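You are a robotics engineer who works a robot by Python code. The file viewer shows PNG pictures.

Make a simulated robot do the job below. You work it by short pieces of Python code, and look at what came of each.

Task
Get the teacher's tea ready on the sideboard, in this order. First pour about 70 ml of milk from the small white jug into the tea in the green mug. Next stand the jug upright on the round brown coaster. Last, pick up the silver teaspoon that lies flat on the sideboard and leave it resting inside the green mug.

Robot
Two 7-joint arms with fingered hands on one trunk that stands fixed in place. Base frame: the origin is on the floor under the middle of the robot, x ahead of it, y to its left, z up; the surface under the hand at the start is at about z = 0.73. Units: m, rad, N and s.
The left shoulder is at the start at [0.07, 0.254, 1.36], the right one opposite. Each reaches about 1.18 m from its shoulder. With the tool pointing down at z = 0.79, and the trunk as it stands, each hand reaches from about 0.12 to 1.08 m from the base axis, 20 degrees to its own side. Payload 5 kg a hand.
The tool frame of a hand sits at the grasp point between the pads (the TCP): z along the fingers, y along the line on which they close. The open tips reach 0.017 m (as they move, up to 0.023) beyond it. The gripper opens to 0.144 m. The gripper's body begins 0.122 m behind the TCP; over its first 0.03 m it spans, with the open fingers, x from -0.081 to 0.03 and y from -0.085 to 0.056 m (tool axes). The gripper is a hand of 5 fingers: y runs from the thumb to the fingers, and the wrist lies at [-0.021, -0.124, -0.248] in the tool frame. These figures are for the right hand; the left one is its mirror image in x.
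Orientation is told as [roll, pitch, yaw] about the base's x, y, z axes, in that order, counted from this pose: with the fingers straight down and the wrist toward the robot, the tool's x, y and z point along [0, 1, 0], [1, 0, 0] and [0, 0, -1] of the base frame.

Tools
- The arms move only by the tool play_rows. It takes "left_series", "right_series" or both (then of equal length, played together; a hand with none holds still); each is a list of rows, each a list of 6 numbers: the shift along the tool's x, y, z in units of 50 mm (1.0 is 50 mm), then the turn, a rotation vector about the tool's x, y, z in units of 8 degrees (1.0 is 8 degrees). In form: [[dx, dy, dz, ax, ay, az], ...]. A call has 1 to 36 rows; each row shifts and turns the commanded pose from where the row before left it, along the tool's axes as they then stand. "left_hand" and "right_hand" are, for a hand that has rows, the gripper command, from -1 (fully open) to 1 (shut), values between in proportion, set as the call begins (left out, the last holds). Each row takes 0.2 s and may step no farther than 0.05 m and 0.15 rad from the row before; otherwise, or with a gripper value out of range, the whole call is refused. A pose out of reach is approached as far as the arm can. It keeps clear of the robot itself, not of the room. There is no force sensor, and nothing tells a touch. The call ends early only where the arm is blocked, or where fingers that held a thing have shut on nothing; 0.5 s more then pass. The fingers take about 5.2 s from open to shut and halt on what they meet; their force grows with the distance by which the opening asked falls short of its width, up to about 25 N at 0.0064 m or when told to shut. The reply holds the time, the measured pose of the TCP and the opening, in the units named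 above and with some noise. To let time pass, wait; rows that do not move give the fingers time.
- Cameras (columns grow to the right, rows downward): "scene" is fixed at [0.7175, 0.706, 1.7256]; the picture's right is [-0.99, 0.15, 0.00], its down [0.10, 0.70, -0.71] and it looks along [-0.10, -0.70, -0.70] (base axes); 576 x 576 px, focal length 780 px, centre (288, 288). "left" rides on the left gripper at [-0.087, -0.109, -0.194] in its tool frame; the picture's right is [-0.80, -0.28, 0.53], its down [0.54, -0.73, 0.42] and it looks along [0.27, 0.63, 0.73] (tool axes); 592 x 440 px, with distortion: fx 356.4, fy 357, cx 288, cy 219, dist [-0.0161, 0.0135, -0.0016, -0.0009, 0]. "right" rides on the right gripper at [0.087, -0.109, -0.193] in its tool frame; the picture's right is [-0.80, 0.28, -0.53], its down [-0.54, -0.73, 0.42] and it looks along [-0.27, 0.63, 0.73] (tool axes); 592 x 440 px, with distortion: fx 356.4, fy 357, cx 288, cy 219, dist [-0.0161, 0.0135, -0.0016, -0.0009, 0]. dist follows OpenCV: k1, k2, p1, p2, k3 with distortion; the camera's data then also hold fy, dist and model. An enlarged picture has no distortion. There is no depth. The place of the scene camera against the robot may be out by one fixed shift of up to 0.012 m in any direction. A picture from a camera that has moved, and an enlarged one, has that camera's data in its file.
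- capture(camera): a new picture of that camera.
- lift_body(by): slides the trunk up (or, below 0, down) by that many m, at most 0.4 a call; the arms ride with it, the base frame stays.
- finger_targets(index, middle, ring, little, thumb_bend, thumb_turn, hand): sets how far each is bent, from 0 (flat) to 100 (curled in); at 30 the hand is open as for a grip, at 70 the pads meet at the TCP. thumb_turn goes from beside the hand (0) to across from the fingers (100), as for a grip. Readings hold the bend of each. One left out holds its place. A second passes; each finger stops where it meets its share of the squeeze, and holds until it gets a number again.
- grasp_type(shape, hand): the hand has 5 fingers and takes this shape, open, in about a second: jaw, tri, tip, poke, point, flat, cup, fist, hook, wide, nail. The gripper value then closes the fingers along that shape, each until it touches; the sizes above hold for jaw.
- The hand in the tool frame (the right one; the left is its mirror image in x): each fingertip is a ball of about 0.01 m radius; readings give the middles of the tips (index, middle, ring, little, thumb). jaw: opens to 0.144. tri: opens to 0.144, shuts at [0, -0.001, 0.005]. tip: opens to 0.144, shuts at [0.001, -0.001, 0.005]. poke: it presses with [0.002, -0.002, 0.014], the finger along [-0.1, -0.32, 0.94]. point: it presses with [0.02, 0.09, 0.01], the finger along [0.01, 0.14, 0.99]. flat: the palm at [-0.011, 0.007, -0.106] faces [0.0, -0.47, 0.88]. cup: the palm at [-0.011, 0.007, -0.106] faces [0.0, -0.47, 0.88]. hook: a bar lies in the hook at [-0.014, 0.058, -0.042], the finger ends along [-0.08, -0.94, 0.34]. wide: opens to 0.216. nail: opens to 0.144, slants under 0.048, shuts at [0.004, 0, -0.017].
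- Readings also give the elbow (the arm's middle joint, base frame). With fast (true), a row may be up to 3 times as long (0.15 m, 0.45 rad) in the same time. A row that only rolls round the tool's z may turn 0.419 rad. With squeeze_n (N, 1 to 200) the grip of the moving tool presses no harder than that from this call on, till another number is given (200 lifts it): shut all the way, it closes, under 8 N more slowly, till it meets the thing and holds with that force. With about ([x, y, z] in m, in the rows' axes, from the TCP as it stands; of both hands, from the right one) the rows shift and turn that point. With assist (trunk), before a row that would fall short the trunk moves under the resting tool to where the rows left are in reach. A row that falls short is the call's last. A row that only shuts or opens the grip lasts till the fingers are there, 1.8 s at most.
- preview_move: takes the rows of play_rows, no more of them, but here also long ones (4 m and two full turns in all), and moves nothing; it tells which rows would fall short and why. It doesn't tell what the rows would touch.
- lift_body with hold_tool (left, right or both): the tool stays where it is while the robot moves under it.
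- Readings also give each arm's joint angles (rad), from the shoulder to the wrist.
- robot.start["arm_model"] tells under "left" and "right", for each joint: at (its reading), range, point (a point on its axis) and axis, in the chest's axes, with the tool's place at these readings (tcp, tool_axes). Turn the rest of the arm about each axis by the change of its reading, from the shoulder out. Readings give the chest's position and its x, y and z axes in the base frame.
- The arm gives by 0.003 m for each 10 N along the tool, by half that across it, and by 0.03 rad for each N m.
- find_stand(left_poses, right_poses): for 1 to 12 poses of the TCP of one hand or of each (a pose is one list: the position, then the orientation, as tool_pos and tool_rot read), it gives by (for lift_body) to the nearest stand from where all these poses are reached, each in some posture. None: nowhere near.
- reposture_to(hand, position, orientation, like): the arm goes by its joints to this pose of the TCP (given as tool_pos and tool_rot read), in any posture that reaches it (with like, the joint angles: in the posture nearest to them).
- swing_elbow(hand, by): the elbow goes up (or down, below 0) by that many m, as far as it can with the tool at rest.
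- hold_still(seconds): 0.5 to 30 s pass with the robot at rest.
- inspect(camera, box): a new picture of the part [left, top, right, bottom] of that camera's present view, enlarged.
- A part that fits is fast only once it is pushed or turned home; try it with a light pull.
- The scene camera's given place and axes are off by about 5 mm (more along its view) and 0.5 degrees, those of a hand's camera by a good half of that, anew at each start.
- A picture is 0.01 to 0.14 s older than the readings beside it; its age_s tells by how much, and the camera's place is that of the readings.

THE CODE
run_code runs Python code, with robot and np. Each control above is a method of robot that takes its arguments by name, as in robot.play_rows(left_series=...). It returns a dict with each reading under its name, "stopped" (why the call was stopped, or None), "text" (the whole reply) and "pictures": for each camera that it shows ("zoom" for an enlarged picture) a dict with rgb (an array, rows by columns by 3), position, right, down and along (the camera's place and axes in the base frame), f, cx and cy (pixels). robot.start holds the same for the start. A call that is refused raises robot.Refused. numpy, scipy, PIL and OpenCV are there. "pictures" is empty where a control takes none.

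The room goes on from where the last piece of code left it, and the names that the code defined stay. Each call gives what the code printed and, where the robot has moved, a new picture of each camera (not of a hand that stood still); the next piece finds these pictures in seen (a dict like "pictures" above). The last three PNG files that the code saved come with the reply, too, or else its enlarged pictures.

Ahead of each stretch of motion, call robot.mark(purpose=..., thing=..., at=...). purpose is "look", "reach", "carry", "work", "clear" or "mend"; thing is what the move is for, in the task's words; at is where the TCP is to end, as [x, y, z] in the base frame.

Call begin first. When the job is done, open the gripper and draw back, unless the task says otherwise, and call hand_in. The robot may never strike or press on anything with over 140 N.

Request:
begin()

```text
The code runs in /workdir/runs/start0.
clock: 0.0
left_tool_pos: [0.6332, 0.6186, 1.0281]
left_tool_rot: [-0.003, 0.001, 0.0]
left_grip_width: 0.1434
left_shape: jaw
left_bend: [30.0, 30.0, 30.0, 30.0, 30.0, 97.0]
left_fingertips: [[-0.009, 0.0809, 0.0053], [0.0157, 0.082, 0.0062], [0.0392, 0.0825, -0.0002], [0.061, 0.0801, -0.0261], [-0.0002, -0.0835, 0.0036]]
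left_joint angles: [0.131, 0.777, 0.403, 1.883, 0.855, -1.557, -0.051]
left_elbow: [0.1423, 0.59, 1.0417]
right_tool_pos: [0.5939, -0.3614, 1.1247]
right_tool_rot: [0.0, 0.003, 0.001]
right_grip_width: 0.1436
right_shape: jaw
right_bend: [30.0, 30.0, 30.0, 30.0, 30.0, 97.0]
right_fingertips: [[0.0093, 0.0812, 0.0049], [-0.0159, 0.0824, 0.0063], [-0.0395, 0.0828, -0.0001], [-0.0613, 0.0804, -0.0258], [-0.0003, -0.0831, 0.0025]]
right_joint angles: [0.407, 0.826, -0.042, 2.347, 0.817, -1.841, 0.588]
right_elbow: [0.226, -0.5975, 1.0824]
trunk travel left (down, up): [-0.458, 0.482]
chest position: [0.0057, 0.0003, 1.3604]
chest axes: [[1.0, 0.0, -0.004], [0.0, 1.0, -0.0007], [0.004, 0.0007, 1.0]]
at 0 s; pictures: scene, right, left
```

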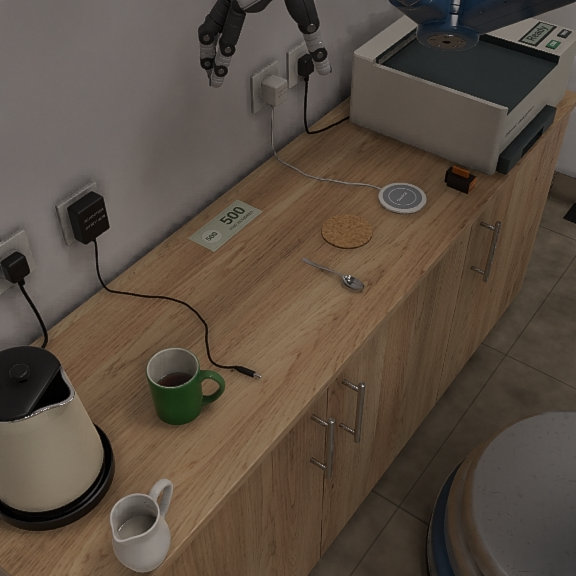

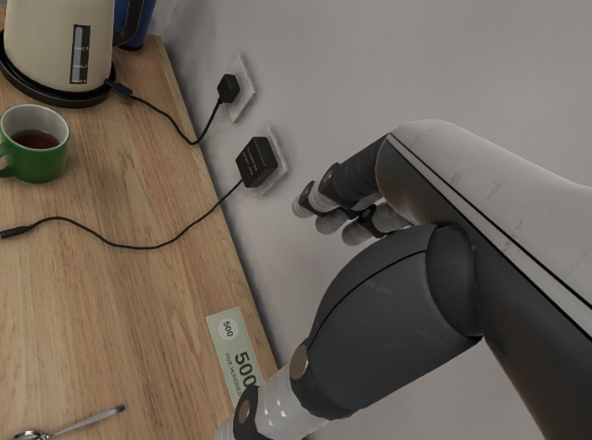

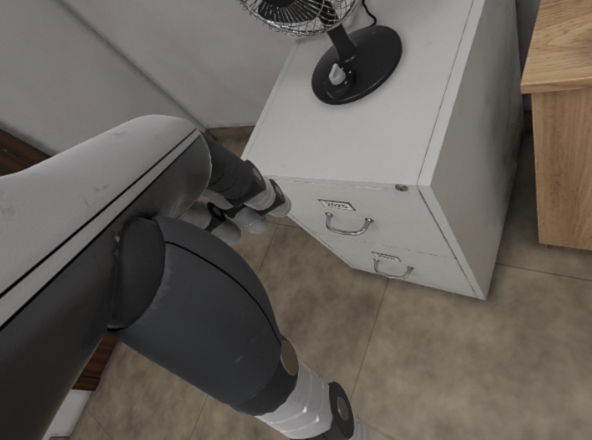

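```python
import json
s=robot.start
print(s.keys())
print(json.dumps(s['arm_model'],default=lambda o:np.array(o).tolist()))
for k,p in s['pictures'].items():
    print(k,{a:(b if a!='rgb' else b.shape) for a,b in p.items()})
from PIL import Image
def save(p,n): Image.fromarray(p['rgb'] if isinstance(p,dict) else p).save(n)
def ray(p,u,v):
    d=np.array(p['along'])+np.array(p['right'])*(u-p['cx'])/p['f']+np.array(p['down'])*(v-p['cy'])/p.get('fy',p['f'])
    return np.array(p['position']),d/np.linalg.norm(d)
def onz(p,u,v,z):
    o,d=ray(p,u,v); return o+d*(z-o[2])/d[2]
def proj(p,X):
    X=np.array(X)-np.array(p['position'])
    w=X@np.array(p['along'])
    return np.stack([p['cx']+p['f']*(X@np.array(p['right']))/w,p['cy']+p.get('fy',p['f'])*(X@np.array(p['down']))/w],-1)
S=s['pictures']['scene']
for n,uv in dict(jug=(140,550),mug=(178,408),coaster=(347,231),bowl=(352,283),handle=(305,261)).items():
    print(n,onz(S,*uv,0.73))
zj=robot.inspect(camera='scene',box=[90,466,200,576])['pictures']['zoom']
zm=robot.inspect(camera='scene',box=[130,330,240,440])['pictures']['zoom']
zs=robot.inspect(camera='scene',box=[285,200,385,300])['pictures']['zoom']
print({a:(b if a!='rgb' else b.shape) for a,b in zj.items()})
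save(zj,'zj.png');save(zm,'zm.png');save(zs,'zs.png')
```

```text
dict_keys(['stopped', 'text', 'clock', 'left_tool_pos', 'left_tool_rot', 'left_grip_width', 'left_shape', 'left_bend', 'left_fingertips', 'left_joint angles', 'left_elbow', 'right_tool_pos', 'right_tool_rot', 'right_grip_width', 'right_shape', 'right_bend', 'right_fingertips', 'right_joint angles', 'right_elbow', 'trunk travel left (down, up)', 'chest position', 'chest axes', 'pictures', 'arm_model'])
{"left": {"at": [0.1309, 0.7772, 0.40352, 1.88408, 0.85556, -1.55648, -0.05009], "range": [[-1.15192, 2.96706], [-0.40143, 2.56563], [-2.56563, 2.56563], [0.03491, 2.51327], [-2.86234, 2.86234], [-2.00713, 2.00713], [-3.00197, 3.00197]], "point": [[0.0646, 0.1708, 0.0008], [0.0646, 0.2528, 0.0009], [0.078, 0.3513, -0.0982], [0.1402, 0.5911, -0.3156], [0.2638, 0.6245, -0.2526], [0.4994, 0.6391, -0.0779], [0.5328, 0.6391, -0.1216]], "axis": [[0.0, -1.0, -0.0007], [0.9909, -0.0001, 0.1345], [-0.0959, -0.7018, 0.7059], [0.4758, -0.6552, -0.5867], [-0.8022, -0.0498, -0.5949], [0.0397, -0.9988, 0.03], [-0.6071, -0.0003, 0.7946]], "slides": [false, false, false, false, false, false, false], "tcp": [0.6254, 0.6179, -0.3253], "tool_axes": [[0.0, 1.0, 0.0004], [1.0, 0.0, 0.0066], [0.0066, 0.0004, -1.0]]}, "right": {"at": [0.40596, 0.82554, -0.04276, 2.34677, 0.81681, -1.84202, 0.58905], "range": [[-1.15192, 2.96706], [-0.40143, 2.56563], [-2.56563, 2.56563], [0.03491, 2.51327], [-2.86234, 2.86234], [-2.00713, 2.00713], [-3.00197, 3.00197]], "point": [[0.0646, -0.1726, 0.0006], [0.0646, -0.2546, 0.0005], [0.1025, -0.3577, -0.0869], [0.2237, -0.5974, -0.2778], [0.3189, -0.5411, -0.1876], [0.458, -0.384, 0.0179], [0.4914, -0.384, -0.0258]], "axis": [[0.0, -1.0, -0.0007], [-0.9172, 0.0003, -0.3985], [0.2703, -0.7345, -0.6224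], [-0.2535, -0.678, 0.69], [0.4737, 0.5349, 0.6996], [0.4414, -0.8316, 0.337], [0.6074, 0.0004, -0.7944]], "slides": [false, false, false, false, false, false, false], "tcp": [0.584, -0.3626, -0.2294], "tool_axes": [[0.0, 1.0, 0.0005], [1.0, 0.0, 0.007], [0.007, 0.0005, -1.0]]}}
scene {'position': array([0.7175, 0.706 , 1.7256]), 'right': array([-0.989 ,  0.1479,  0.    ]), 'down': array([ 0.1041,  0.6962, -0.7102]), 'along': array([-0.105 , -0.7024, -0.704 ]), 'f': 779.9, 'cx': 288.0, 'cy': 288.0, 'age_s': 0.039, 'rgb': (576, 576, 3)}
right {'position': array([ 0.483 , -0.2733,  1.3191]), 'right': array([ 0.2843, -0.7956,  0.535 ]), 'down': array([-0.7249, -0.5436, -0.4231]), 'along': array([ 0.6275, -0.2675, -0.7313]), 'f': 356.4, 'cx': 288.0, 'cy': 219.0, 'fy': 357.0, 'dist': array([-0.0161,  0.0135, -0.0016, -0.0009,  0.    ]), 'model': 'radial', 'age_s': 0.041, 'rgb': (440, 592, 3)}
left {'position': array([0.5236, 0.5326, 1.2214]), 'right': array([-0.2841, -0.7973, -0.5324]), 'down': array([-0.7266,  0.5415, -0.4231]), 'along': array([ 0.6257,  0.2666, -0.7331]), 'f': 356.4, 'cx': 288.0, 'cy': 219.0, 'fy': 357.0, 'dist': array([-0.0161,  0.0135, -0.0016, -0.0009,  0.    ]), 'model': 'radial', 'age_s': 0.021, 'rgb': (440, 592, 3)}
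jug [0.84176913 0.18148502 0.73      ]
mug [ 0.77933321 -0.04826826  0.73      ]
coaster [ 0.43134166 -0.42700934  0.73      ]
bowl [ 0.45156917 -0.28288093  0.73      ]
handle [ 0.52676314 -0.35387966  0.73      ]
{'position': array([0.7175, 0.706 , 1.7256]), 'right': array([-0.989 ,  0.1479,  0.    ]), 'down': array([ 0.1041,  0.6962, -0.7102]), 'along': array([-0.105 , -0.7024, -0.704 ]), 'f': 4084.0, 'cx': 1036.8, 'cy': -932.1, 'age_s': 0.039, 'rgb': (576, 576, 3)}
at 0 s; pictures: zj.png, zm.png, zs.png
```

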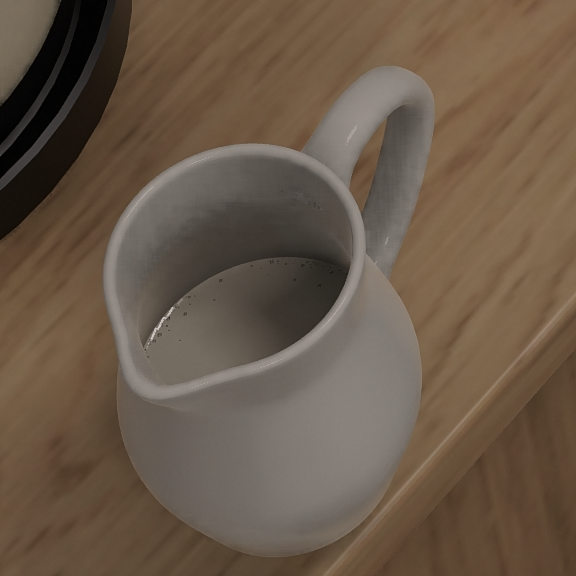

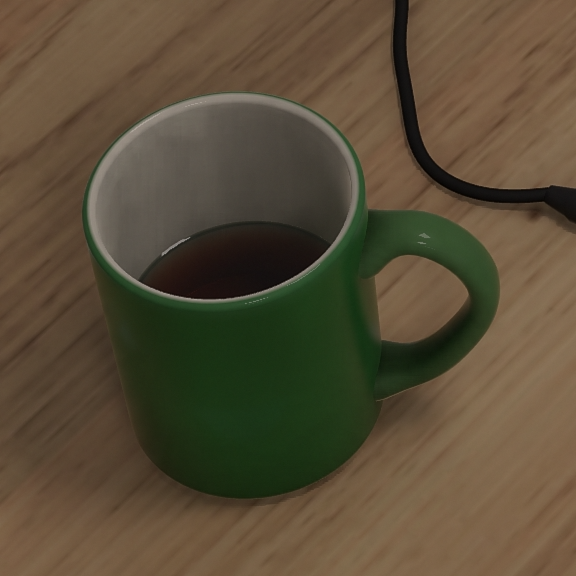

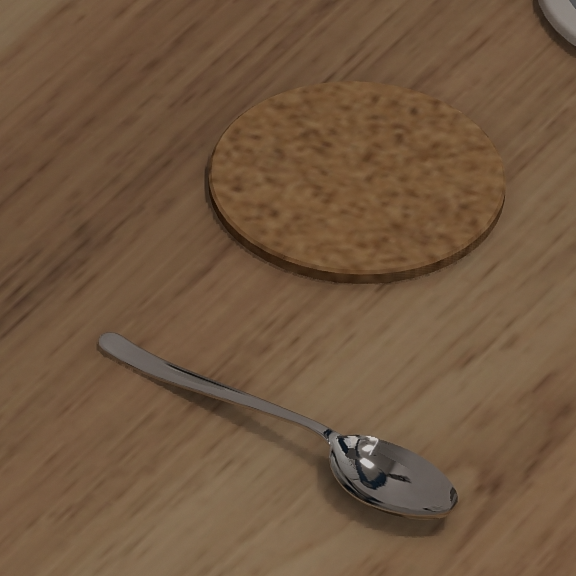

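```python
rm=robot.inspect(camera='right',box=[0,95,100,195])['pictures']['zoom']
rs=robot.inspect(camera='right',box=[0,300,140,440])['pictures']['zoom']
rn=robot.inspect(camera='right',box=[180,290,290,400])['pictures']['zoom']
print({a:(b if a!='rgb' else b.shape) for a,b in rm.items()})
save(rm,'rm.png');save(rs,'rs.png');save(rn,'rn.png')
```

```text
{'position': array([ 0.483 , -0.2733,  1.3191]), 'right': array([ 0.2843, -0.7956,  0.535 ]), 'down': array([-0.7249, -0.5436, -0.4231]), 'along': array([ 0.6275, -0.2675, -0.7313]), 'f': 1579.3, 'cx': 1352.7, 'cy': 548.7, 'age_s': 0.041, 'rgb': (444, 592, 3)}
at 0 s; pictures: rm.png, rs.png, rn.png
```

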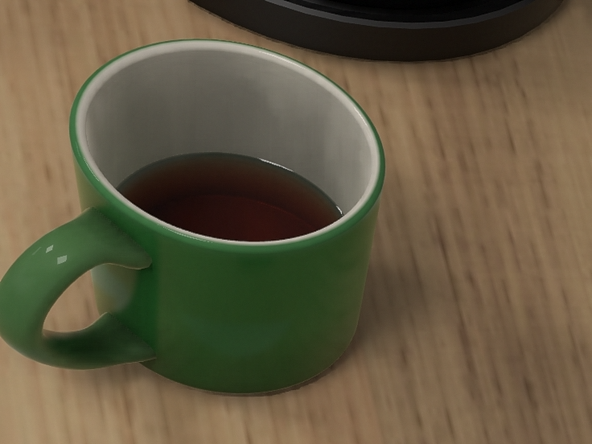

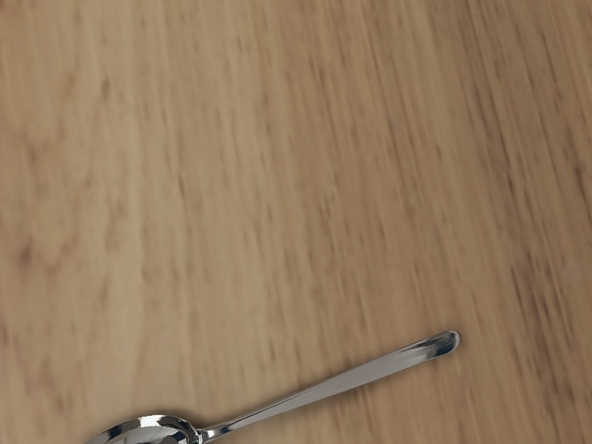

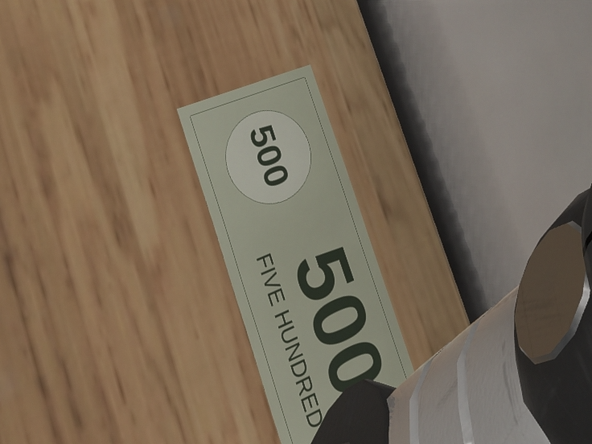

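```python
zn=robot.inspect(camera='scene',box=[175,175,275,275])['pictures']['zoom']
zk=robot.inspect(camera='scene',box=[0,296,280,576])['pictures']['zoom']
zh=robot.inspect(camera='scene',box=[180,0,350,170])['pictures']['zoom']
save(zn,'zn.png');save(zk,'zk.png');save(zh,'zh.png')
```

```text
at 0 s; pictures: zn.png, zk.png, zh.png
```

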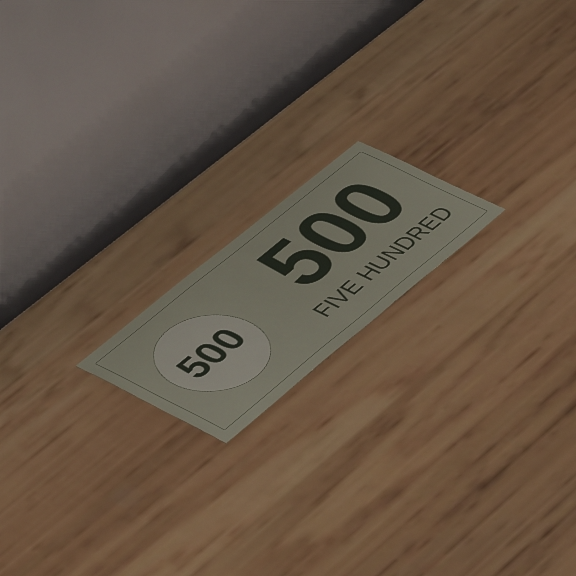

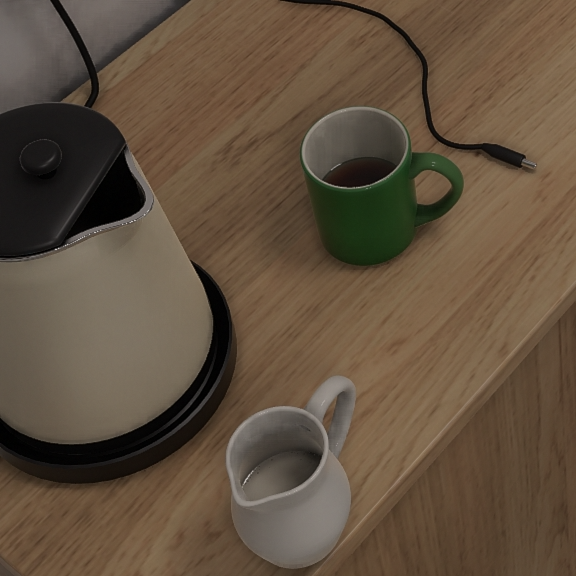

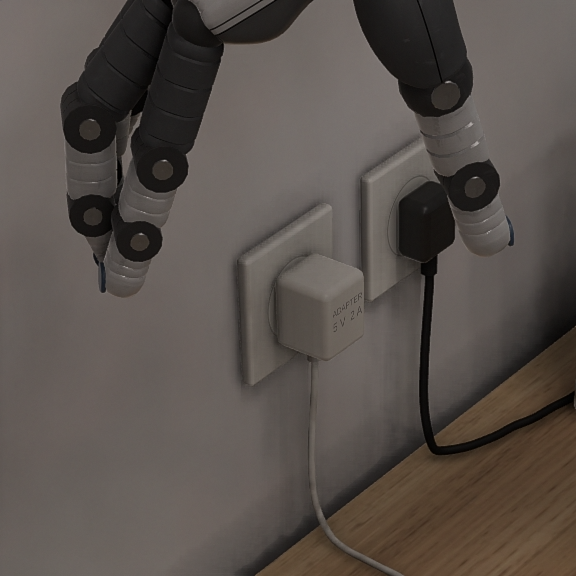

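```python
from scipy.optimize import least_squares
from scipy.spatial.transform import Rotation as Rot
import cv2
np.set_printoptions(precision=4,suppress=True,linewidth=160)
def tri(*obs):
    A=np.zeros((3,3));b=np.zeros(3);rs_=[]
    for p,uv in obs:
        o,d=ray(p,*uv);M=np.eye(3)-np.outer(d,d);A+=M;b+=M@o;rs_.append((M,o))
    X=np.linalg.solve(A,b)
    return X,[M@(X-o) for M,o in rs_]
print(tri((zn,(76,366)),(rn,(312,65))))
print(tri((zn,(227,443)),(rn,(177,109))))
print(tri((zs,(99,340)),(rs,(461,337))))
print(tri((zs,(329,435)),(rs,(200,436))))
R0=np.array([[0,1,0],[1,0,0],[0,0,-1.]]).T
def Rof(rpy): return Rot.from_euler('xyz',rpy).as_matrix()@R0
def rpyof(R): return Rot.from_matrix(R@R0.T).as_euler('xyz')
tp=np.array(s['right_tool_pos']);R=Rof(s['right_tool_rot'])
print(proj(zh,tp+np.array(s['right_fingertips'])@R.T))
# mug rim
def circ_res(p,pts,c,r):
    return [np.linalg.norm((onz(p,u,v,c[2])-c)[:2])-r for u,v in pts]
mz=[(88,215),(240,95),(359,190),(210,302),(120,141),(330,122),(320,265),(120,274)]
mr=[(76,125),(195,41),(379,170),(260,245),(120,57),(320,79),(340,226),(130,210)]
f=lambda x:np.array(circ_res(zm,mz,x[:3],x[3])+circ_res(rm,mr,x[:3],x[3]))
r_=least_squares(f,[.78,-.05,.82,.04]);print(r_.x,r_.fun)
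for uv in [(320,576),(576,290)]: print('edge',onz(zj,*uv,0.73))
for uv in [(340,370),(500,190)]: print('edge',onz(S,*uv,0.73))
for uv in [(50,330),(345,100)]: print('back',onz(S,*uv,0.73))
```

```text
(array([ 0.7448, -0.4596,  0.727 ]), [array([ 0.0046, -0.0023,  0.0028]), array([-0.0046,  0.0023, -0.0028])])
(array([ 0.6976, -0.4122,  0.7273]), [array([ 0.0047, -0.0021,  0.0022]), array([-0.0047,  0.0021, -0.0022])])
(array([ 0.5351, -0.3672,  0.7255]), [array([ 0.0049, -0.0015,  0.0007]), array([-0.0049,  0.0015, -0.0007])])
(array([ 0.4723, -0.296 ,  0.7398]), [array([ 0.0043, -0.0011, -0.    ]), array([-0.0043,  0.0011,  0.    ])])
[[108.1728 276.8217]
 [101.251  251.3213]
 [ 95.2764 212.6498]
 [ 92.6188 137.0192]
 [468.632  232.3866]]
[ 0.7814 -0.0555  0.8234  0.0386] [-0.0038 -0.002   0.0037  0.0012 -0.0048  0.0025  0.0042 -0.0016 -0.0046  0.002   0.0047 -0.0022 -0.0005  0.0041  0.0018 -0.0047]
edge [0.8278 0.2204 0.73  ]
edge [0.7585 0.1512 0.73  ]
edge [ 0.5129 -0.0859  0.73  ]
edge [ 0.0909 -0.5081  0.73  ]
back [ 0.989  -0.2464  0.73  ]
back [ 0.3393 -0.8999  0.73  ]
at 0 s; pictures: none, as the robot has not moved
```

```python
zj2=robot.inspect(camera='scene',box=[94,477,190,573])['pictures']['zoom']
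def grid(p,n,step=50,scale=2,gain=1.0,pts=None,crop=None):
    im=np.clip(p['rgb'].astype(float)*gain,0,255).astype(np.uint8)
    im=cv2.resize(im,None,fx=scale,fy=scale,interpolation=cv2.INTER_CUBIC)
    if step:
        for u in range(0,p['rgb'].shape[1],step):
            for v in range(0,p['rgb'].shape[0],step):
                cv2.drawMarker(im,(int((u+.5)*scale),int((v+.5)*scale)),(0,255,255),cv2.MARKER_CROSS,6,1)
            cv2.putText(im,str(u),(u*scale+2,12),0,0.4,(255,255,0),1)
        for v in range(0,p['rgb'].shape[0],step): cv2.putText(im,str(v),(2,v*scale-2),0,0.4,(255,255,0),1)
    if pts is not None:
        for P,c in pts:
            for u,v in np.atleast_2d(P):
                if abs(u)<1e4 and abs(v)<1e4: cv2.circle(im,(int((u+.5)*scale),int((v+.5)*scale)),1,c,-1)
    if crop: im=im[crop[1]*scale:crop[3]*scale,crop[0]*scale:crop[2]*scale]
    save(im,n)
grid(zj2,'a.png',gain=1.5)
grid(zk,'b.png',gain=1.5)
zh2=robot.inspect(camera='scene',box=[190,0,340,150])['pictures']['zoom']
grid(zh2,'c.png',gain=1.8)
```

```text
at 0 s; pictures: a.png, b.png, c.png
```

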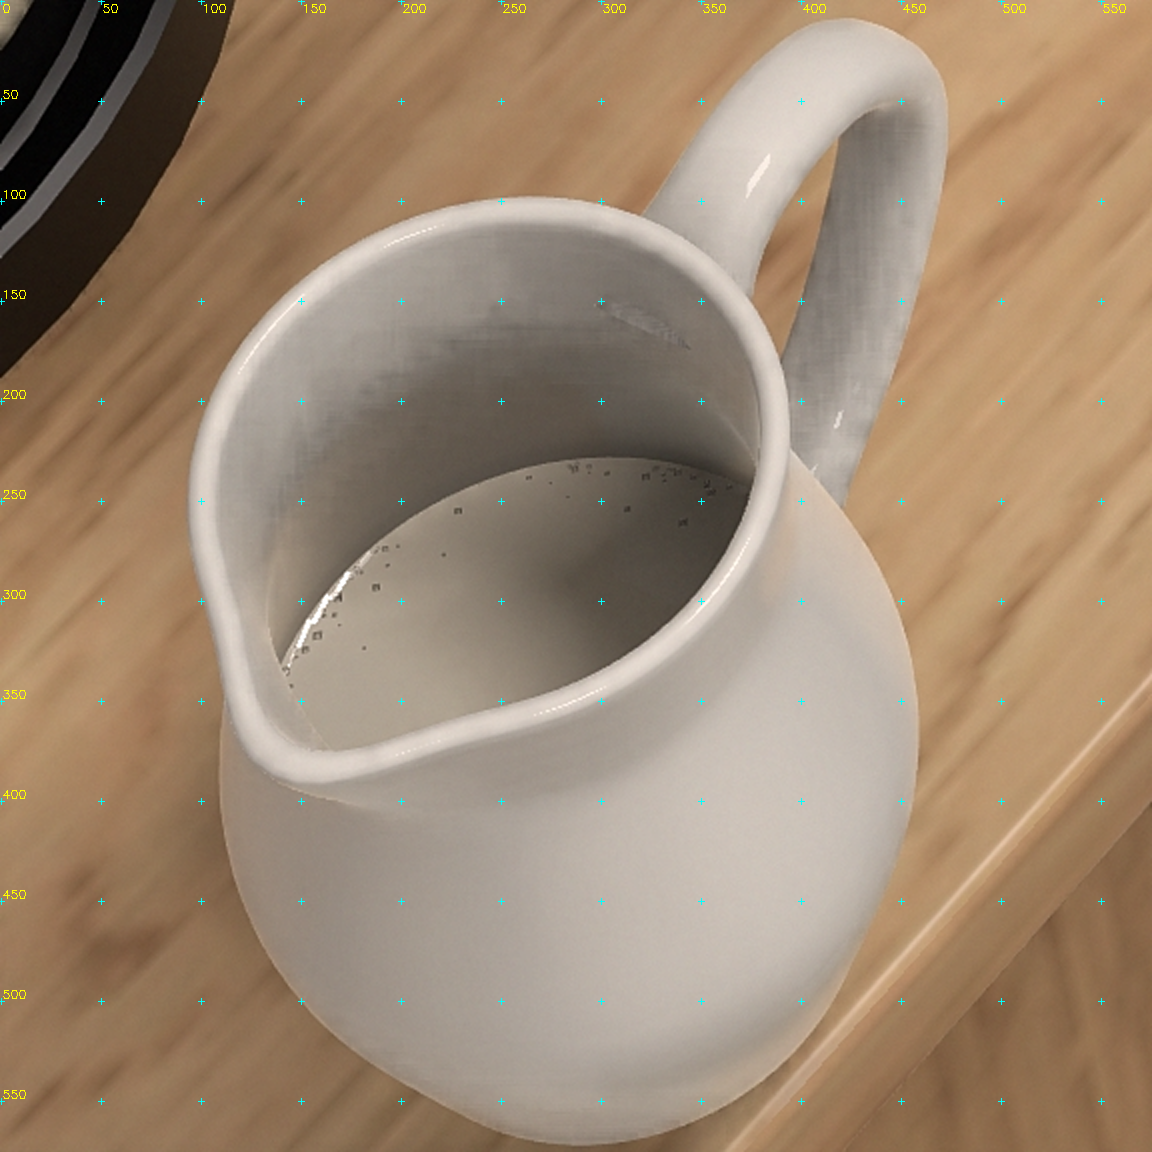

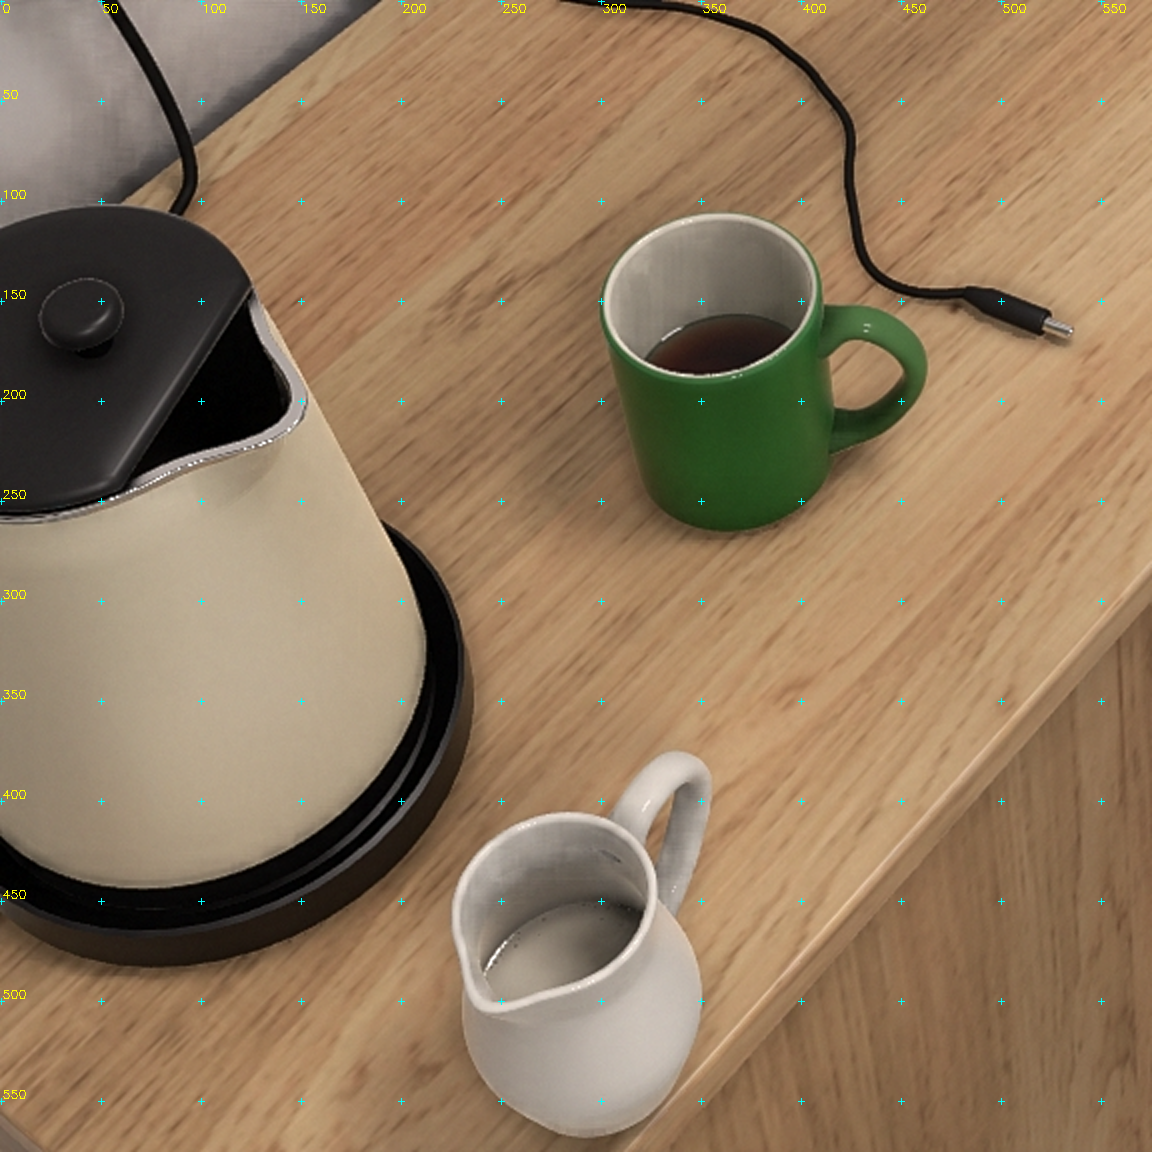

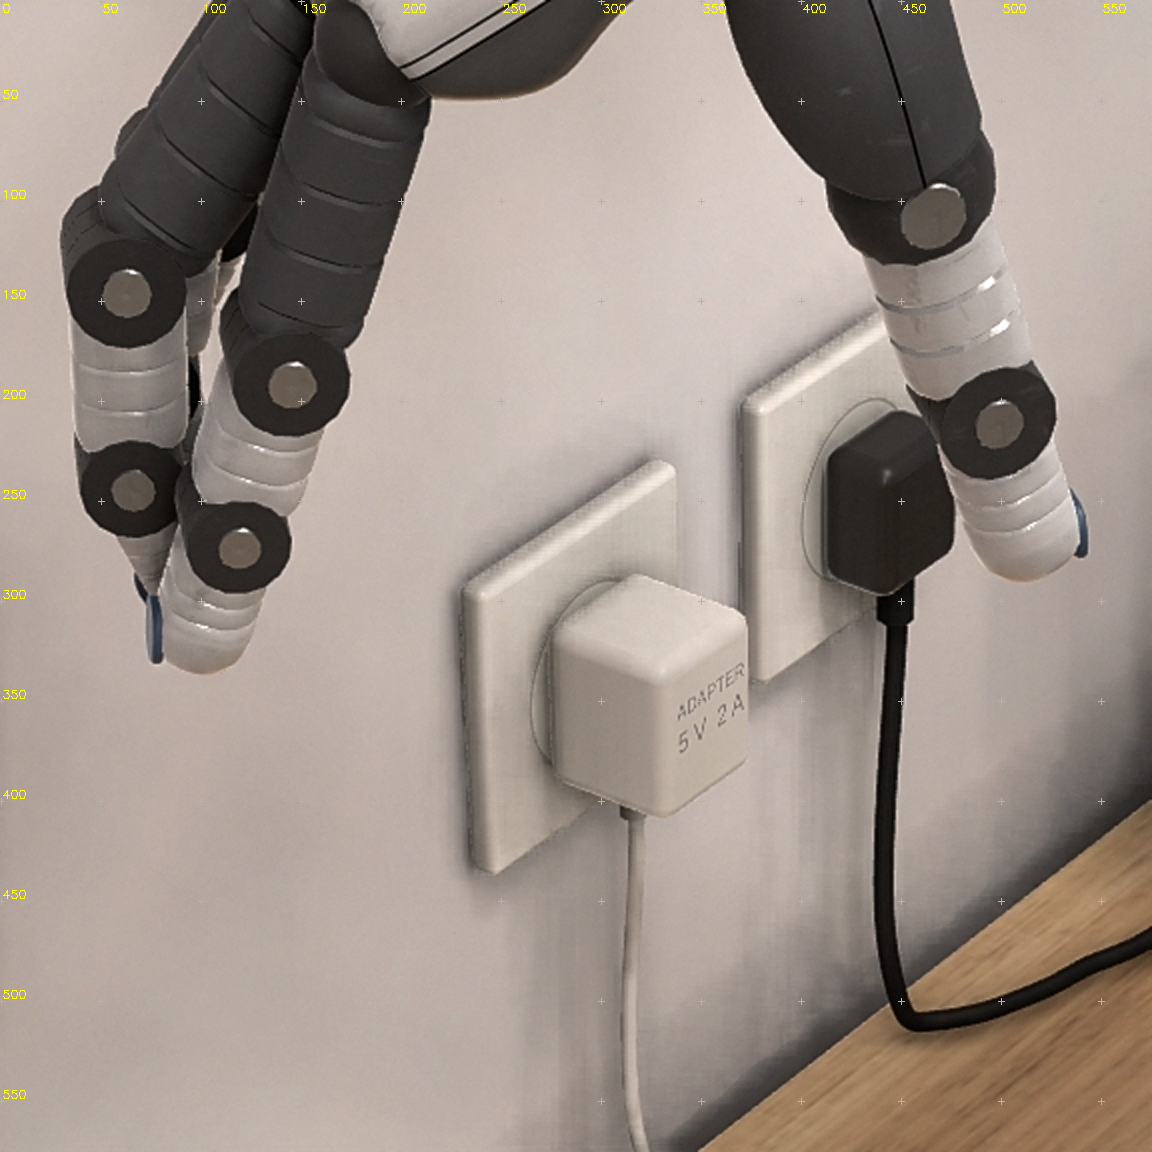

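```python
def corr(p,c,Rt=np.eye(3)):
    q=dict(p);Q=Rot.from_rotvec(Rt@c[3:6]).as_matrix()
    q['position']=np.array(p['position'])+Rt@c[:3]
    for k in('right','down','along'): q[k]=Q@np.array(p[k])
    return q
Rs0=Rof(s['right_tool_rot']);tp0=np.array(s['right_tool_pos'])
pairs=[((zn,(76,366)),(rn,(312,65)),0),((zn,(227,443)),(rn,(177,109)),0),((zs,(99,340)),(rs,(461,337)),0.003),((zs,(329,435)),(rs,(200,436)),None)]
def fb(x):
    cs,cr,zt,m=x[:6],x[6:12],x[12],x[13:17];r=[]
    r+=list(cs[:3]/0.007)+list(cs[3:]/0.006)+list(cr[:3]/0.002)+list(cr[3:]/0.0035)+[(zt-0.73)/0.003]
    for a,b,h in pairs:
        X,e=tri((corr(a[0],cs),a[1]),(corr(b[0],cr,Rs0),b[1]));r+=list(e[0]/0.0004)
        if h is not None:r.append((X[2]-zt-h)/(0.0005 if h==0 else 0.002))
    r+=list(np.array(circ_res(corr(zm,cs),mz,m[:3],m[3])+circ_res(corr(rm,cr,Rs0),mr,m[:3],m[3]))/0.0006)
    tips=tp0+np.array([[0.009,0.0815,0.005],[0,-0.083,0.003]])@Rs0.T
    r+=list((proj(corr(zh2,cs),tips)-np.array([[103,312],[510,264]])).ravel()/2.5)
    return np.array(r)
B=least_squares(fb,np.r_[np.zeros(12),0.73,.78,-.05,.82,.04],x_scale=0.005);print(B.x,B.cost)
CS=B.x[:6];CR=B.x[6:12];ZT=B.x[12]
J=corr(zj2,CS)
rim=np.array([(203,500),(218,415),(270,325),(360,252),(450,217),(530,209),(620,221),(700,262),(755,330),(776,410),(765,490),(720,580),(660,645)])/2
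base=np.array([(470,1118),(520,1138),(580,1145),(650,1136),(720,1110),(780,1068),(820,1020)])/2
def fj(x):
    return np.array(circ_res(J,rim,np.r_[x[:2],x[2]],x[3])+circ_res(J,base,np.r_[x[:2],ZT+0.002],x[4]))
r_=least_squares(fj,[.85,.18,.82,.03,.03]);print(r_.x,r_.fun)
jx=r_.x
print('spout',onz(J,145,381,jx[2])-jx[:3])
K=corr(zk,CS)
kb=np.array([(20,932),(100,962),(170,966),(260,948),(350,900),(430,820),(468,735)])/2
r_=least_squares(lambda x:np.array(circ_res(K,kb,np.r_[x[:2],ZT],x[2])),[.98,.07,.09]);print('kettle',r_.x,r_.fun)
mb=[(150,463),(190,489),(245,498),(300,487),(350,456),(373,420)]
for dz in (0,0.003,0.006):
  r_=least_squares(lambda x:np.array(circ_res(corr(zm,CS),mb,np.r_[x[:2],ZT+dz],x[2])),[.78,-.05,.04]);print('mugbase',r_.x,r_.fun)
```

```text
[ 0.0033  0.0038 -0.0049 -0.0057 -0.0034  0.0019  0.0018  0.0004  0.0022  0.0004  0.0035 -0.001   0.7279  0.7851 -0.0541  0.8234  0.0385] 8.496098613851226
[0.8422 0.1856 0.8293 0.0297 0.0278] [ 0.0001  0.0001  0.0002  0.     -0.0002 -0.0004 -0.0001  0.0002  0.0002  0.0002 -0.0001 -0.0002 -0.     -0.0001 -0.     -0.0001 -0.0001  0.0001  0.0002
  0.0001]
spout [0.0205 0.0317 0.    ]
kettle [0.9771 0.0386 0.0925] [ 0.0001 -0.0001 -0.      0.0003 -0.0002  0.      0.    ]
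mugbase [ 0.7864 -0.0564  0.0379] [ 0.0001 -0.     -0.0001 -0.      0.0003 -0.0002]
mugbase [ 0.7862 -0.0541  0.0378] [ 0.0001 -0.     -0.0001 -0.      0.0003 -0.0002]
mugbase [ 0.786  -0.0518  0.0377] [ 0.0001 -0.     -0.0001 -0.      0.0003 -0.0002]
at 0 s; pictures: none, as the robot has not moved
```

```python
from scipy.interpolate import CubicSpline
sil=np.array([(222,720),(219,780),(226,860),(250,935),(290,1000),(340,1045),(410,1087),(470,1118),(520,1138),(580,1145),(650,1136),(720,1110),(780,1068),(820,1020),(850,955),(885,885),(910,810),(918,740),(912,665),(888,585),(845,510),(800,457)])/2
hs=np.array([0.002,0.012,0.024,0.036,0.05,0.065,0.08,0.1])
hh=np.linspace(0.002,0.075,120)
def silres(p,pts,c,prof,z0):
    out=[]
    for u,v in pts:
        o,d=ray(p,u,v);P=o+d*((z0+hh-o[2])/d[2])[:,None]
        out.append((np.linalg.norm(P[:,:2]-c,axis=1)-prof(hh)).min())
    return out
def fj(x):
    prof=CubicSpline(hs,np.r_[x[4:],x[3]+0.0015])
    return np.r_[circ_res(J,rim,np.r_[x[:2],x[2]],x[3]),silres(J,sil,x[:2],prof,ZT),prof(np.linspace(.005,.095,12),3)*1e-7]
r_=least_squares(fj,[.842,.186,.829,.03,.028,.033,.037,.038,.035,.03,.028],x_scale=0.01);print(r_.x,r_.fun)
jx=r_.x;prof=CubicSpline(hs,np.r_[jx[4:],jx[3]+0.0015])
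milk=np.array([(283,665),(320,603),(380,540),(450,494),(530,466),(610,457),(690,465),(745,484)])/2
for h in np.arange(0.04,0.075,0.005):
    d=np.array(circ_res(J,milk,np.r_[jx[:2],ZT+h],0));print(round(h,3),prof(h).round(4),d)
# handle centre line for trial azimuths
hl=np.array([(700,245),(745,160),(800,85),(860,55),(895,110),(885,210),(860,330),(825,440)])/2
for az in (52,55,58,61):
    a=np.radians(az);n=np.array([-np.sin(a),np.cos(a),0]);e=np.array([np.cos(a),np.sin(a),0]);c=np.r_[jx[:2],ZT]
    o_=[]
    for u,v in list(hl)+[(145,381)]:
        o,d=ray(J,u,v);P=o+d*((c-o)@n)/(d@n)-c;o_.append((round(P@e,3),round(P[2],3)))
    print(az,np.array(o_).tolist())
M=corr(zm,CS)
tea=[(141,277),(165,251),(200,231),(250,221),(300,226),(330,238)]
r_=least_squares(lambda x:np.array(circ_res(M,mz,np.r_[x[:2],0.8234],x[2])),[.78,-.05,.04]);print(r_.x);mc=r_.x
for z in np.arange(0.765,0.79,0.003): print(round(z,3),np.array(circ_res(M,tea,np.r_[mc[:2],z],0)))
```

```text
[0.8422 0.1861 0.83   0.0297 0.0274 0.0304 0.0347 0.0378 0.0364 0.0331 0.0311] [-0.0001 -0.      0.0001  0.     -0.0001 -0.0003 -0.      0.0003  0.0003  0.0002 -0.0001 -0.0002 -0.0001 -0.0002 -0.0002  0.      0.0003  0.0005  0.0002
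  0.     -0.0001 -0.0001 -0.0002 -0.0002  0.      0.0003  0.0002 -0.     -0.0002 -0.0002 -0.0002 -0.0002  0.      0.0003  0.     -0.0001 -0.0001 -0.0001
 -0.0003  0.0002  0.0002  0.0001  0.0001  0.      0.      0.      0.    ]
0.04 0.0379 [0.0344 0.0346 0.0349 0.0351 0.0351 0.035  0.0351 0.0352]
0.045 0.0374 [0.0325 0.0322 0.0321 0.0321 0.0321 0.0322 0.0327 0.0331]
0.05 0.0364 [0.0308 0.03   0.0294 0.0292 0.0291 0.0294 0.0304 0.0313]
0.055 0.0353 [0.0294 0.0279 0.0267 0.0262 0.0261 0.0267 0.0282 0.0296]
0.06 0.0342 [0.0281 0.026  0.0242 0.0233 0.0231 0.0241 0.0262 0.0281]
0.065 0.0331 [0.0271 0.0243 0.0217 0.0203 0.0202 0.0215 0.0243 0.0268]
0.07 0.0322 [0.0265 0.0229 0.0194 0.0174 0.0172 0.0191 0.0227 0.0258]
52 [[-0.035, 0.093], [-0.044, 0.097], [-0.054, 0.098], [-0.064, 0.09], [-0.067, 0.074], [-0.062, 0.06], [-0.055, 0.045], [-0.046, 0.035], [0.035, 0.095]]
55 [[-0.037, 0.089], [-0.046, 0.092], [-0.057, 0.092], [-0.067, 0.083], [-0.071, 0.066], [-0.066, 0.052], [-0.058, 0.038], [-0.048, 0.029], [0.036, 0.099]]
58 [[-0.039, 0.084], [-0.049, 0.086], [-0.06, 0.084], [-0.071, 0.074], [-0.075, 0.057], [-0.07, 0.044], [-0.061, 0.031], [-0.051, 0.022], [0.038, 0.103]]
61 [[-0.041, 0.079], [-0.052, 0.08], [-0.064, 0.076], [-0.076, 0.065], [-0.08, 0.047], [-0.074, 0.034], [-0.065, 0.022], [-0.055, 0.015], [0.04, 0.108]]
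[ 0.7851 -0.0541  0.0384]
0.765 [0.0374 0.0384 0.0391 0.0389 0.0389 0.0389]
0.768 [0.0357 0.0363 0.0366 0.0364 0.0367 0.0372]
0.771 [0.0342 0.0342 0.0341 0.0339 0.0346 0.0356]
0.774 [0.0327 0.0321 0.0317 0.0314 0.0326 0.0341]
0.777 [0.0314 0.0302 0.0293 0.0289 0.0306 0.0327]
0.78 [0.0303 0.0283 0.0269 0.0265 0.0288 0.0315]
0.783 [0.0293 0.0265 0.0245 0.024  0.027  0.0304]
0.786 [0.0285 0.0248 0.0221 0.0216 0.0253 0.0294]
0.789 [0.0279 0.0233 0.0198 0.0191 0.0238 0.0287]
at 0 s; pictures: none, as the robot has not moved
```

```python
def RT(T,th):
    T=np.radians(T);th=np.radians(th)
    z=np.array([np.cos(T)*np.cos(th),np.sin(T)*np.cos(th),-np.sin(th)]);y=np.array([np.sin(T),-np.cos(T),0])
    return np.stack([np.cross(y,z),y,z],1)
def rows_of(p,R,poses):
    out=[]
    for q,Q in poses:
        out.append(np.r_[R.T@(np.array(q)-p)/0.05,Rot.from_matrix(R.T@Q).as_rotvec()/np.radians(8)].tolist());p,R=np.array(q),Q
    return out
Sc=corr(S,CS)
for n,uv in dict(p1=(350,122),p2=(497,175),clip=(460,188),charger=(402,199),coaster=(347,231)).items(): print(n,onz(Sc,*uv,ZT))
for z in (0.85,0.88,0.91): print(z,onz(Sc,353,55,z),onz(Sc,510,110,z))
# pour model
def vol_left(t,lip=(0.036,0.100),wall=0.003,floor=0.005):
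    g=np.arange(-.04,.04,0.0005)+.00025;h=np.arange(floor,0.1,0.0005)+.00025
    E,H=np.meshgrid(g,h);Rr=prof(H)-wall;W=2*np.sqrt(np.clip(Rr**2-E**2,0,None))
    t=np.radians(t)
    return (W*((H-lip[1])*np.cos(t)-(E-lip[0])*np.sin(t)<0)).sum()*.0005**2*1e6
print('V0',vol_left(0,(0,0.041)),[(t,round(vol_left(t))) for t in range(50,100,5)])
JC=np.r_[jx[:2],ZT];e56=np.array([np.cos(np.radians(56)),np.sin(np.radians(56)),0])
G=JC+e56*0.006+[0,0,0.062];Rg=RT(56,30)
lipT=Rg.T@(JC+e56*0.037+[0,0,0.1]-G);print('lipT',lipT)
MC=np.array([0.785,-0.054,0.8234])
for az in (56,75,90):
    ea=np.array([np.cos(np.radians(az)),np.sin(np.radians(az)),0])
    poses=[(G-0.11*Rg[:,2]+[0,0,.02],Rg),(G,Rg),(G+[0,0,.13],Rg)]
    for t,hz in((0,.125),(30,.07),(55,.03),(70,.02),(80,.015),(90,.015)):
        Q=RT(az,30+t);poses.append((MC-0.012*ea+[0,0,hz]-Q@lipT,Q))
    print(az,robot.preview_move(right_series=rows_of(tp0,Rs0,poses)))
```

```text
p1 [ 0.3547 -0.8141  0.7279]
p2 [ 0.0872 -0.5647  0.7279]
clip [ 0.1787 -0.5327  0.7279]
charger [ 0.3075 -0.5149  0.7279]
coaster [ 0.4394 -0.4324  0.7279]
0.85 [ 0.3364 -0.9     0.85  ] [ 0.063  -0.6206  0.85  ]
0.88 [ 0.3497 -0.8445  0.88  ] [ 0.0857 -0.5747  0.88  ]
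0.91 [ 0.3629 -0.7891  0.91  ] [ 0.1083 -0.5289  0.91  ]
V0 109.41255005118431 [(50, 157), (55, 131), (60, 103), (65, 75), (70, 50), (75, 29), (80, 12), (85, 2), (90, 0), (95, 0)]
lipT [ 0.0484 -0.      0.0078]
56 {'stopped': None, 'text': 'every row is in reach\nright fingertips at the last pose, as now bent (base frame): [[0.826, -0.137, 0.863], [0.814, -0.156, 0.875], [0.806, -0.171, 0.892], [0.8, -0.174, 0.925], [0.686, -0.051, 0.869]]', 'every row is in reach': '', 'right fingertips at the last pose, as now bent (base frame)': [[0.826, -0.137, 0.863], [0.814, -0.156, 0.875], [0.806, -0.171, 0.892], [0.8, -0.174, 0.925], [0.686, -0.051, 0.869]], 'pictures': {}}
75 {'stopped': None, 'text': 'every row is in reach\nright fingertips at the last pose, as now bent (base frame): [[0.851, -0.119, 0.863], [0.846, -0.14, 0.875], [0.842, -0.157, 0.892], [0.838, -0.162, 0.925], [0.69, -0.083, 0.869]]', 'every row is in reach': '', 'right fingertips at the last pose, as now bent (base frame)': [[0.851, -0.119, 0.863], [0.846, -0.14, 0.875], [0.842, -0.157, 0.892], [0.838, -0.162, 0.925], [0.69, -0.083, 0.869]], 'pictures': {}}
90 {'stopped': None, 'text': 'every row is in reach\nright fingertips at the last pose, as now bent (base frame): [[0.865, -0.099, 0.863], [0.866, -0.122, 0.875], [0.867, -0.138, 0.892], [0.864, -0.145, 0.925], [0.701, -0.106, 0.869]]', 'every row is in reach': '', 'right fingertips at the last pose, as now bent (base frame)': [[0.865, -0.099, 0.863], [0.866, -0.122, 0.875], [0.867, -0.138, 0.892], [0.864, -0.145, 0.925], [0.701, -0.106, 0.869]], 'pictures': {}}
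at 0 s; pictures: scene
```

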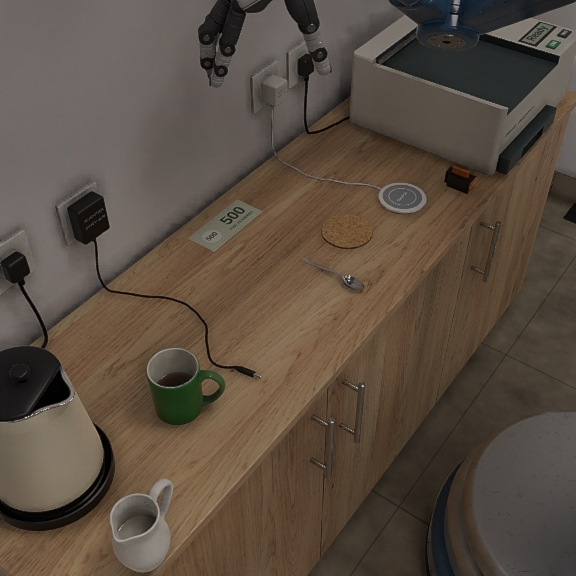

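```python
from scipy.special import comb
cur=[np.array([0.5939,-0.3614,1.1247]),Rof([0,0.002,0.0005])]
last=s
def meas(r): return np.array(r['right_tool_pos']),Rof(r['right_tool_rot'])
def slerp(A,Bm,t): return A@Rot.from_rotvec(Rot.from_matrix(A.T@Bm).as_rotvec()*t).as_matrix()
def bez(P,t):
    P=np.array(P);n=len(P)-1
    return sum(comb(n,i)*t**i*(1-t)**(n-i)*P[i] for i in range(n+1))
def sample(fn,v=0.042,w=0.125,ramp=3):
    ts=np.linspace(0,1,401);ps=[fn(t) for t in ts]
    c=np.r_[0,np.cumsum([max(np.linalg.norm(b[0]-a[0])/v,Rot.from_matrix(a[1].T@b[1]).magnitude()/w,1e-9) for a,b in zip(ps,ps[1:])])]
    n=1
    while True:
        k=np.arange(n);sp=np.minimum(1,np.minimum(k+.6,n-k-.4)/ramp)
        if sp.sum()>=c[-1]:break
        n+=1
    return [fn(t) for t in np.interp(np.cumsum(sp)/sp.sum()*c[-1],c,ts)]
def curve(ctrl,R1,rfrac=1.0,start=None,**k):
    p,R=start or cur
    return sample(lambda t:(bez([p]+list(ctrl),t),slerp(R,R1,min(1,t/rfrac))),**k)
def show(r):
    p,R=meas(r)
    print('stopped',r['stopped'],'t',r['clock'],'pos',p,'err',p-cur[0],'roterr',Rot.from_matrix(R@cur[1].T).as_rotvec(),'w',r['right_grip_width'])
    print('bend',r['right_bend'],'tips',r['right_fingertips']);print('q',r['right_joint angles'],'elbow',r['right_elbow'],'chest',r['chest position'])
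def play(poses,quiet=False,**k):
    global last
    r=robot.play_rows(right_series=rows_of(cur[0],cur[1],poses),**k)
    cur[0],cur[1]=np.array(poses[-1][0]),poses[-1][1];last=r
    if not quiet: show(r)
    return r
def gv(w): return 1-2*w/0.144
P1=G-0.16*e56+[0,0,0.14]
poses=curve([np.array([0.66,-0.12,1.02]),P1],Rg)
print(len(poses),robot.preview_move(right_series=rows_of(*cur,poses))['text'])
robot.mark(purpose='reach',thing='small white jug',at=G.tolist())
r=play(poses,right_hand=gv(0.108))
print(r['pictures'].keys())
```

```text
15 every row is in reach
right fingertips at the last pose, as now bent (base frame): [[0.827, 0.02, 0.937], [0.821, 0.01, 0.915], [0.812, -0.005, 0.898], [0.791, -0.031, 0.892], [0.687, 0.106, 0.93]]
stopped None t 4.1 pos [0.7556 0.0551 0.9337] err [-0.0005 -0.0033  0.0038] roterr [-0.0038  0.0001  0.0034] w 0.1087
bend [40.0, 40.0, 40.0, 41.0, 39.0, 99.0] tips [[0.0077, 0.0639, 0.0059], [-0.0162, 0.0635, 0.0061], [-0.0394, 0.0651, 0.0006], [-0.0602, 0.066, -0.0205], [0.0007, -0.0658, 0.0038]]
q [0.222, 0.194, -0.618, 1.89, -0.216, -0.892, 1.765] elbow [0.2009, -0.3256, 0.9136] chest [0.0057, 0.0034, 1.3604]
dict_keys([])
at 4 s; pictures: scene, right
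```

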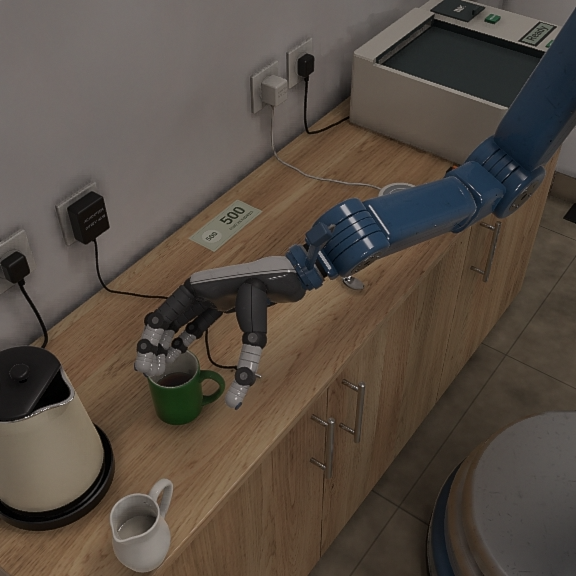

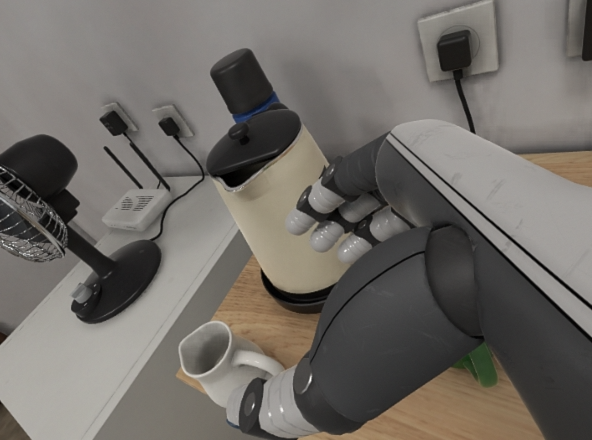

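```python
o_=robot.inspect(camera='right',box=[165,305,295,415]);print(o_['text']);rj=o_['pictures']['zoom']
print({a:(b if a!='rgb' else b.shape) for a,b in rj.items()})
p_,R_=meas(last);print(R_.T@(rj['position']-p_), Rs0.T@(rm['position']-tp0))
grid(rj,'a.png',gain=1.3)
zh3=robot.inspect(camera='scene',box=[120,255,280,415])['pictures']['zoom']
grid(zh3,'b.png',gain=1.6,pts=[(proj(corr(zh3,CS),p_+np.array(last['right_fingertips'])@R_.T),(255,0,0))])
print(proj(corr(zh3,CS),p_+np.array(last['right_fingertips'])@R_.T))
def ring(c,r,n=90,Q=np.eye(3)):
    a=np.linspace(0,2*np.pi,n);return np.array(c)+r*np.stack([np.cos(a),np.sin(a),0*a],1)@Q.T
grid(rj,'a.png',gain=1.3,pts=[(proj(corr(rj,CR,R_),ring(jx[:3],jx[3])),(255,0,0))])
```

```text
4.00 times; it has an f, cx and cy of its own
{'position': array([0.5953, 0.0133, 1.1063]), 'right': array([-0.2427, -0.8743, -0.4203]), 'down': array([-0.551 ,  0.4808, -0.6821]), 'along': array([ 0.7985,  0.0659, -0.5984]), 'f': 1425.5, 'cx': 528.8, 'cy': -344.2, 'age_s': 0.039, 'rgb': (444, 592, 3)}
[ 0.0871 -0.1096 -0.194 ] [ 0.0882 -0.1114 -0.1941]
[[ 87.2407 382.7334]
 [112.9496 397.1157]
 [138.4777 394.8722]
 [178.345  354.8377]
 [409.2466 502.2555]]
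at 4 s; pictures: b.png, a.png
```

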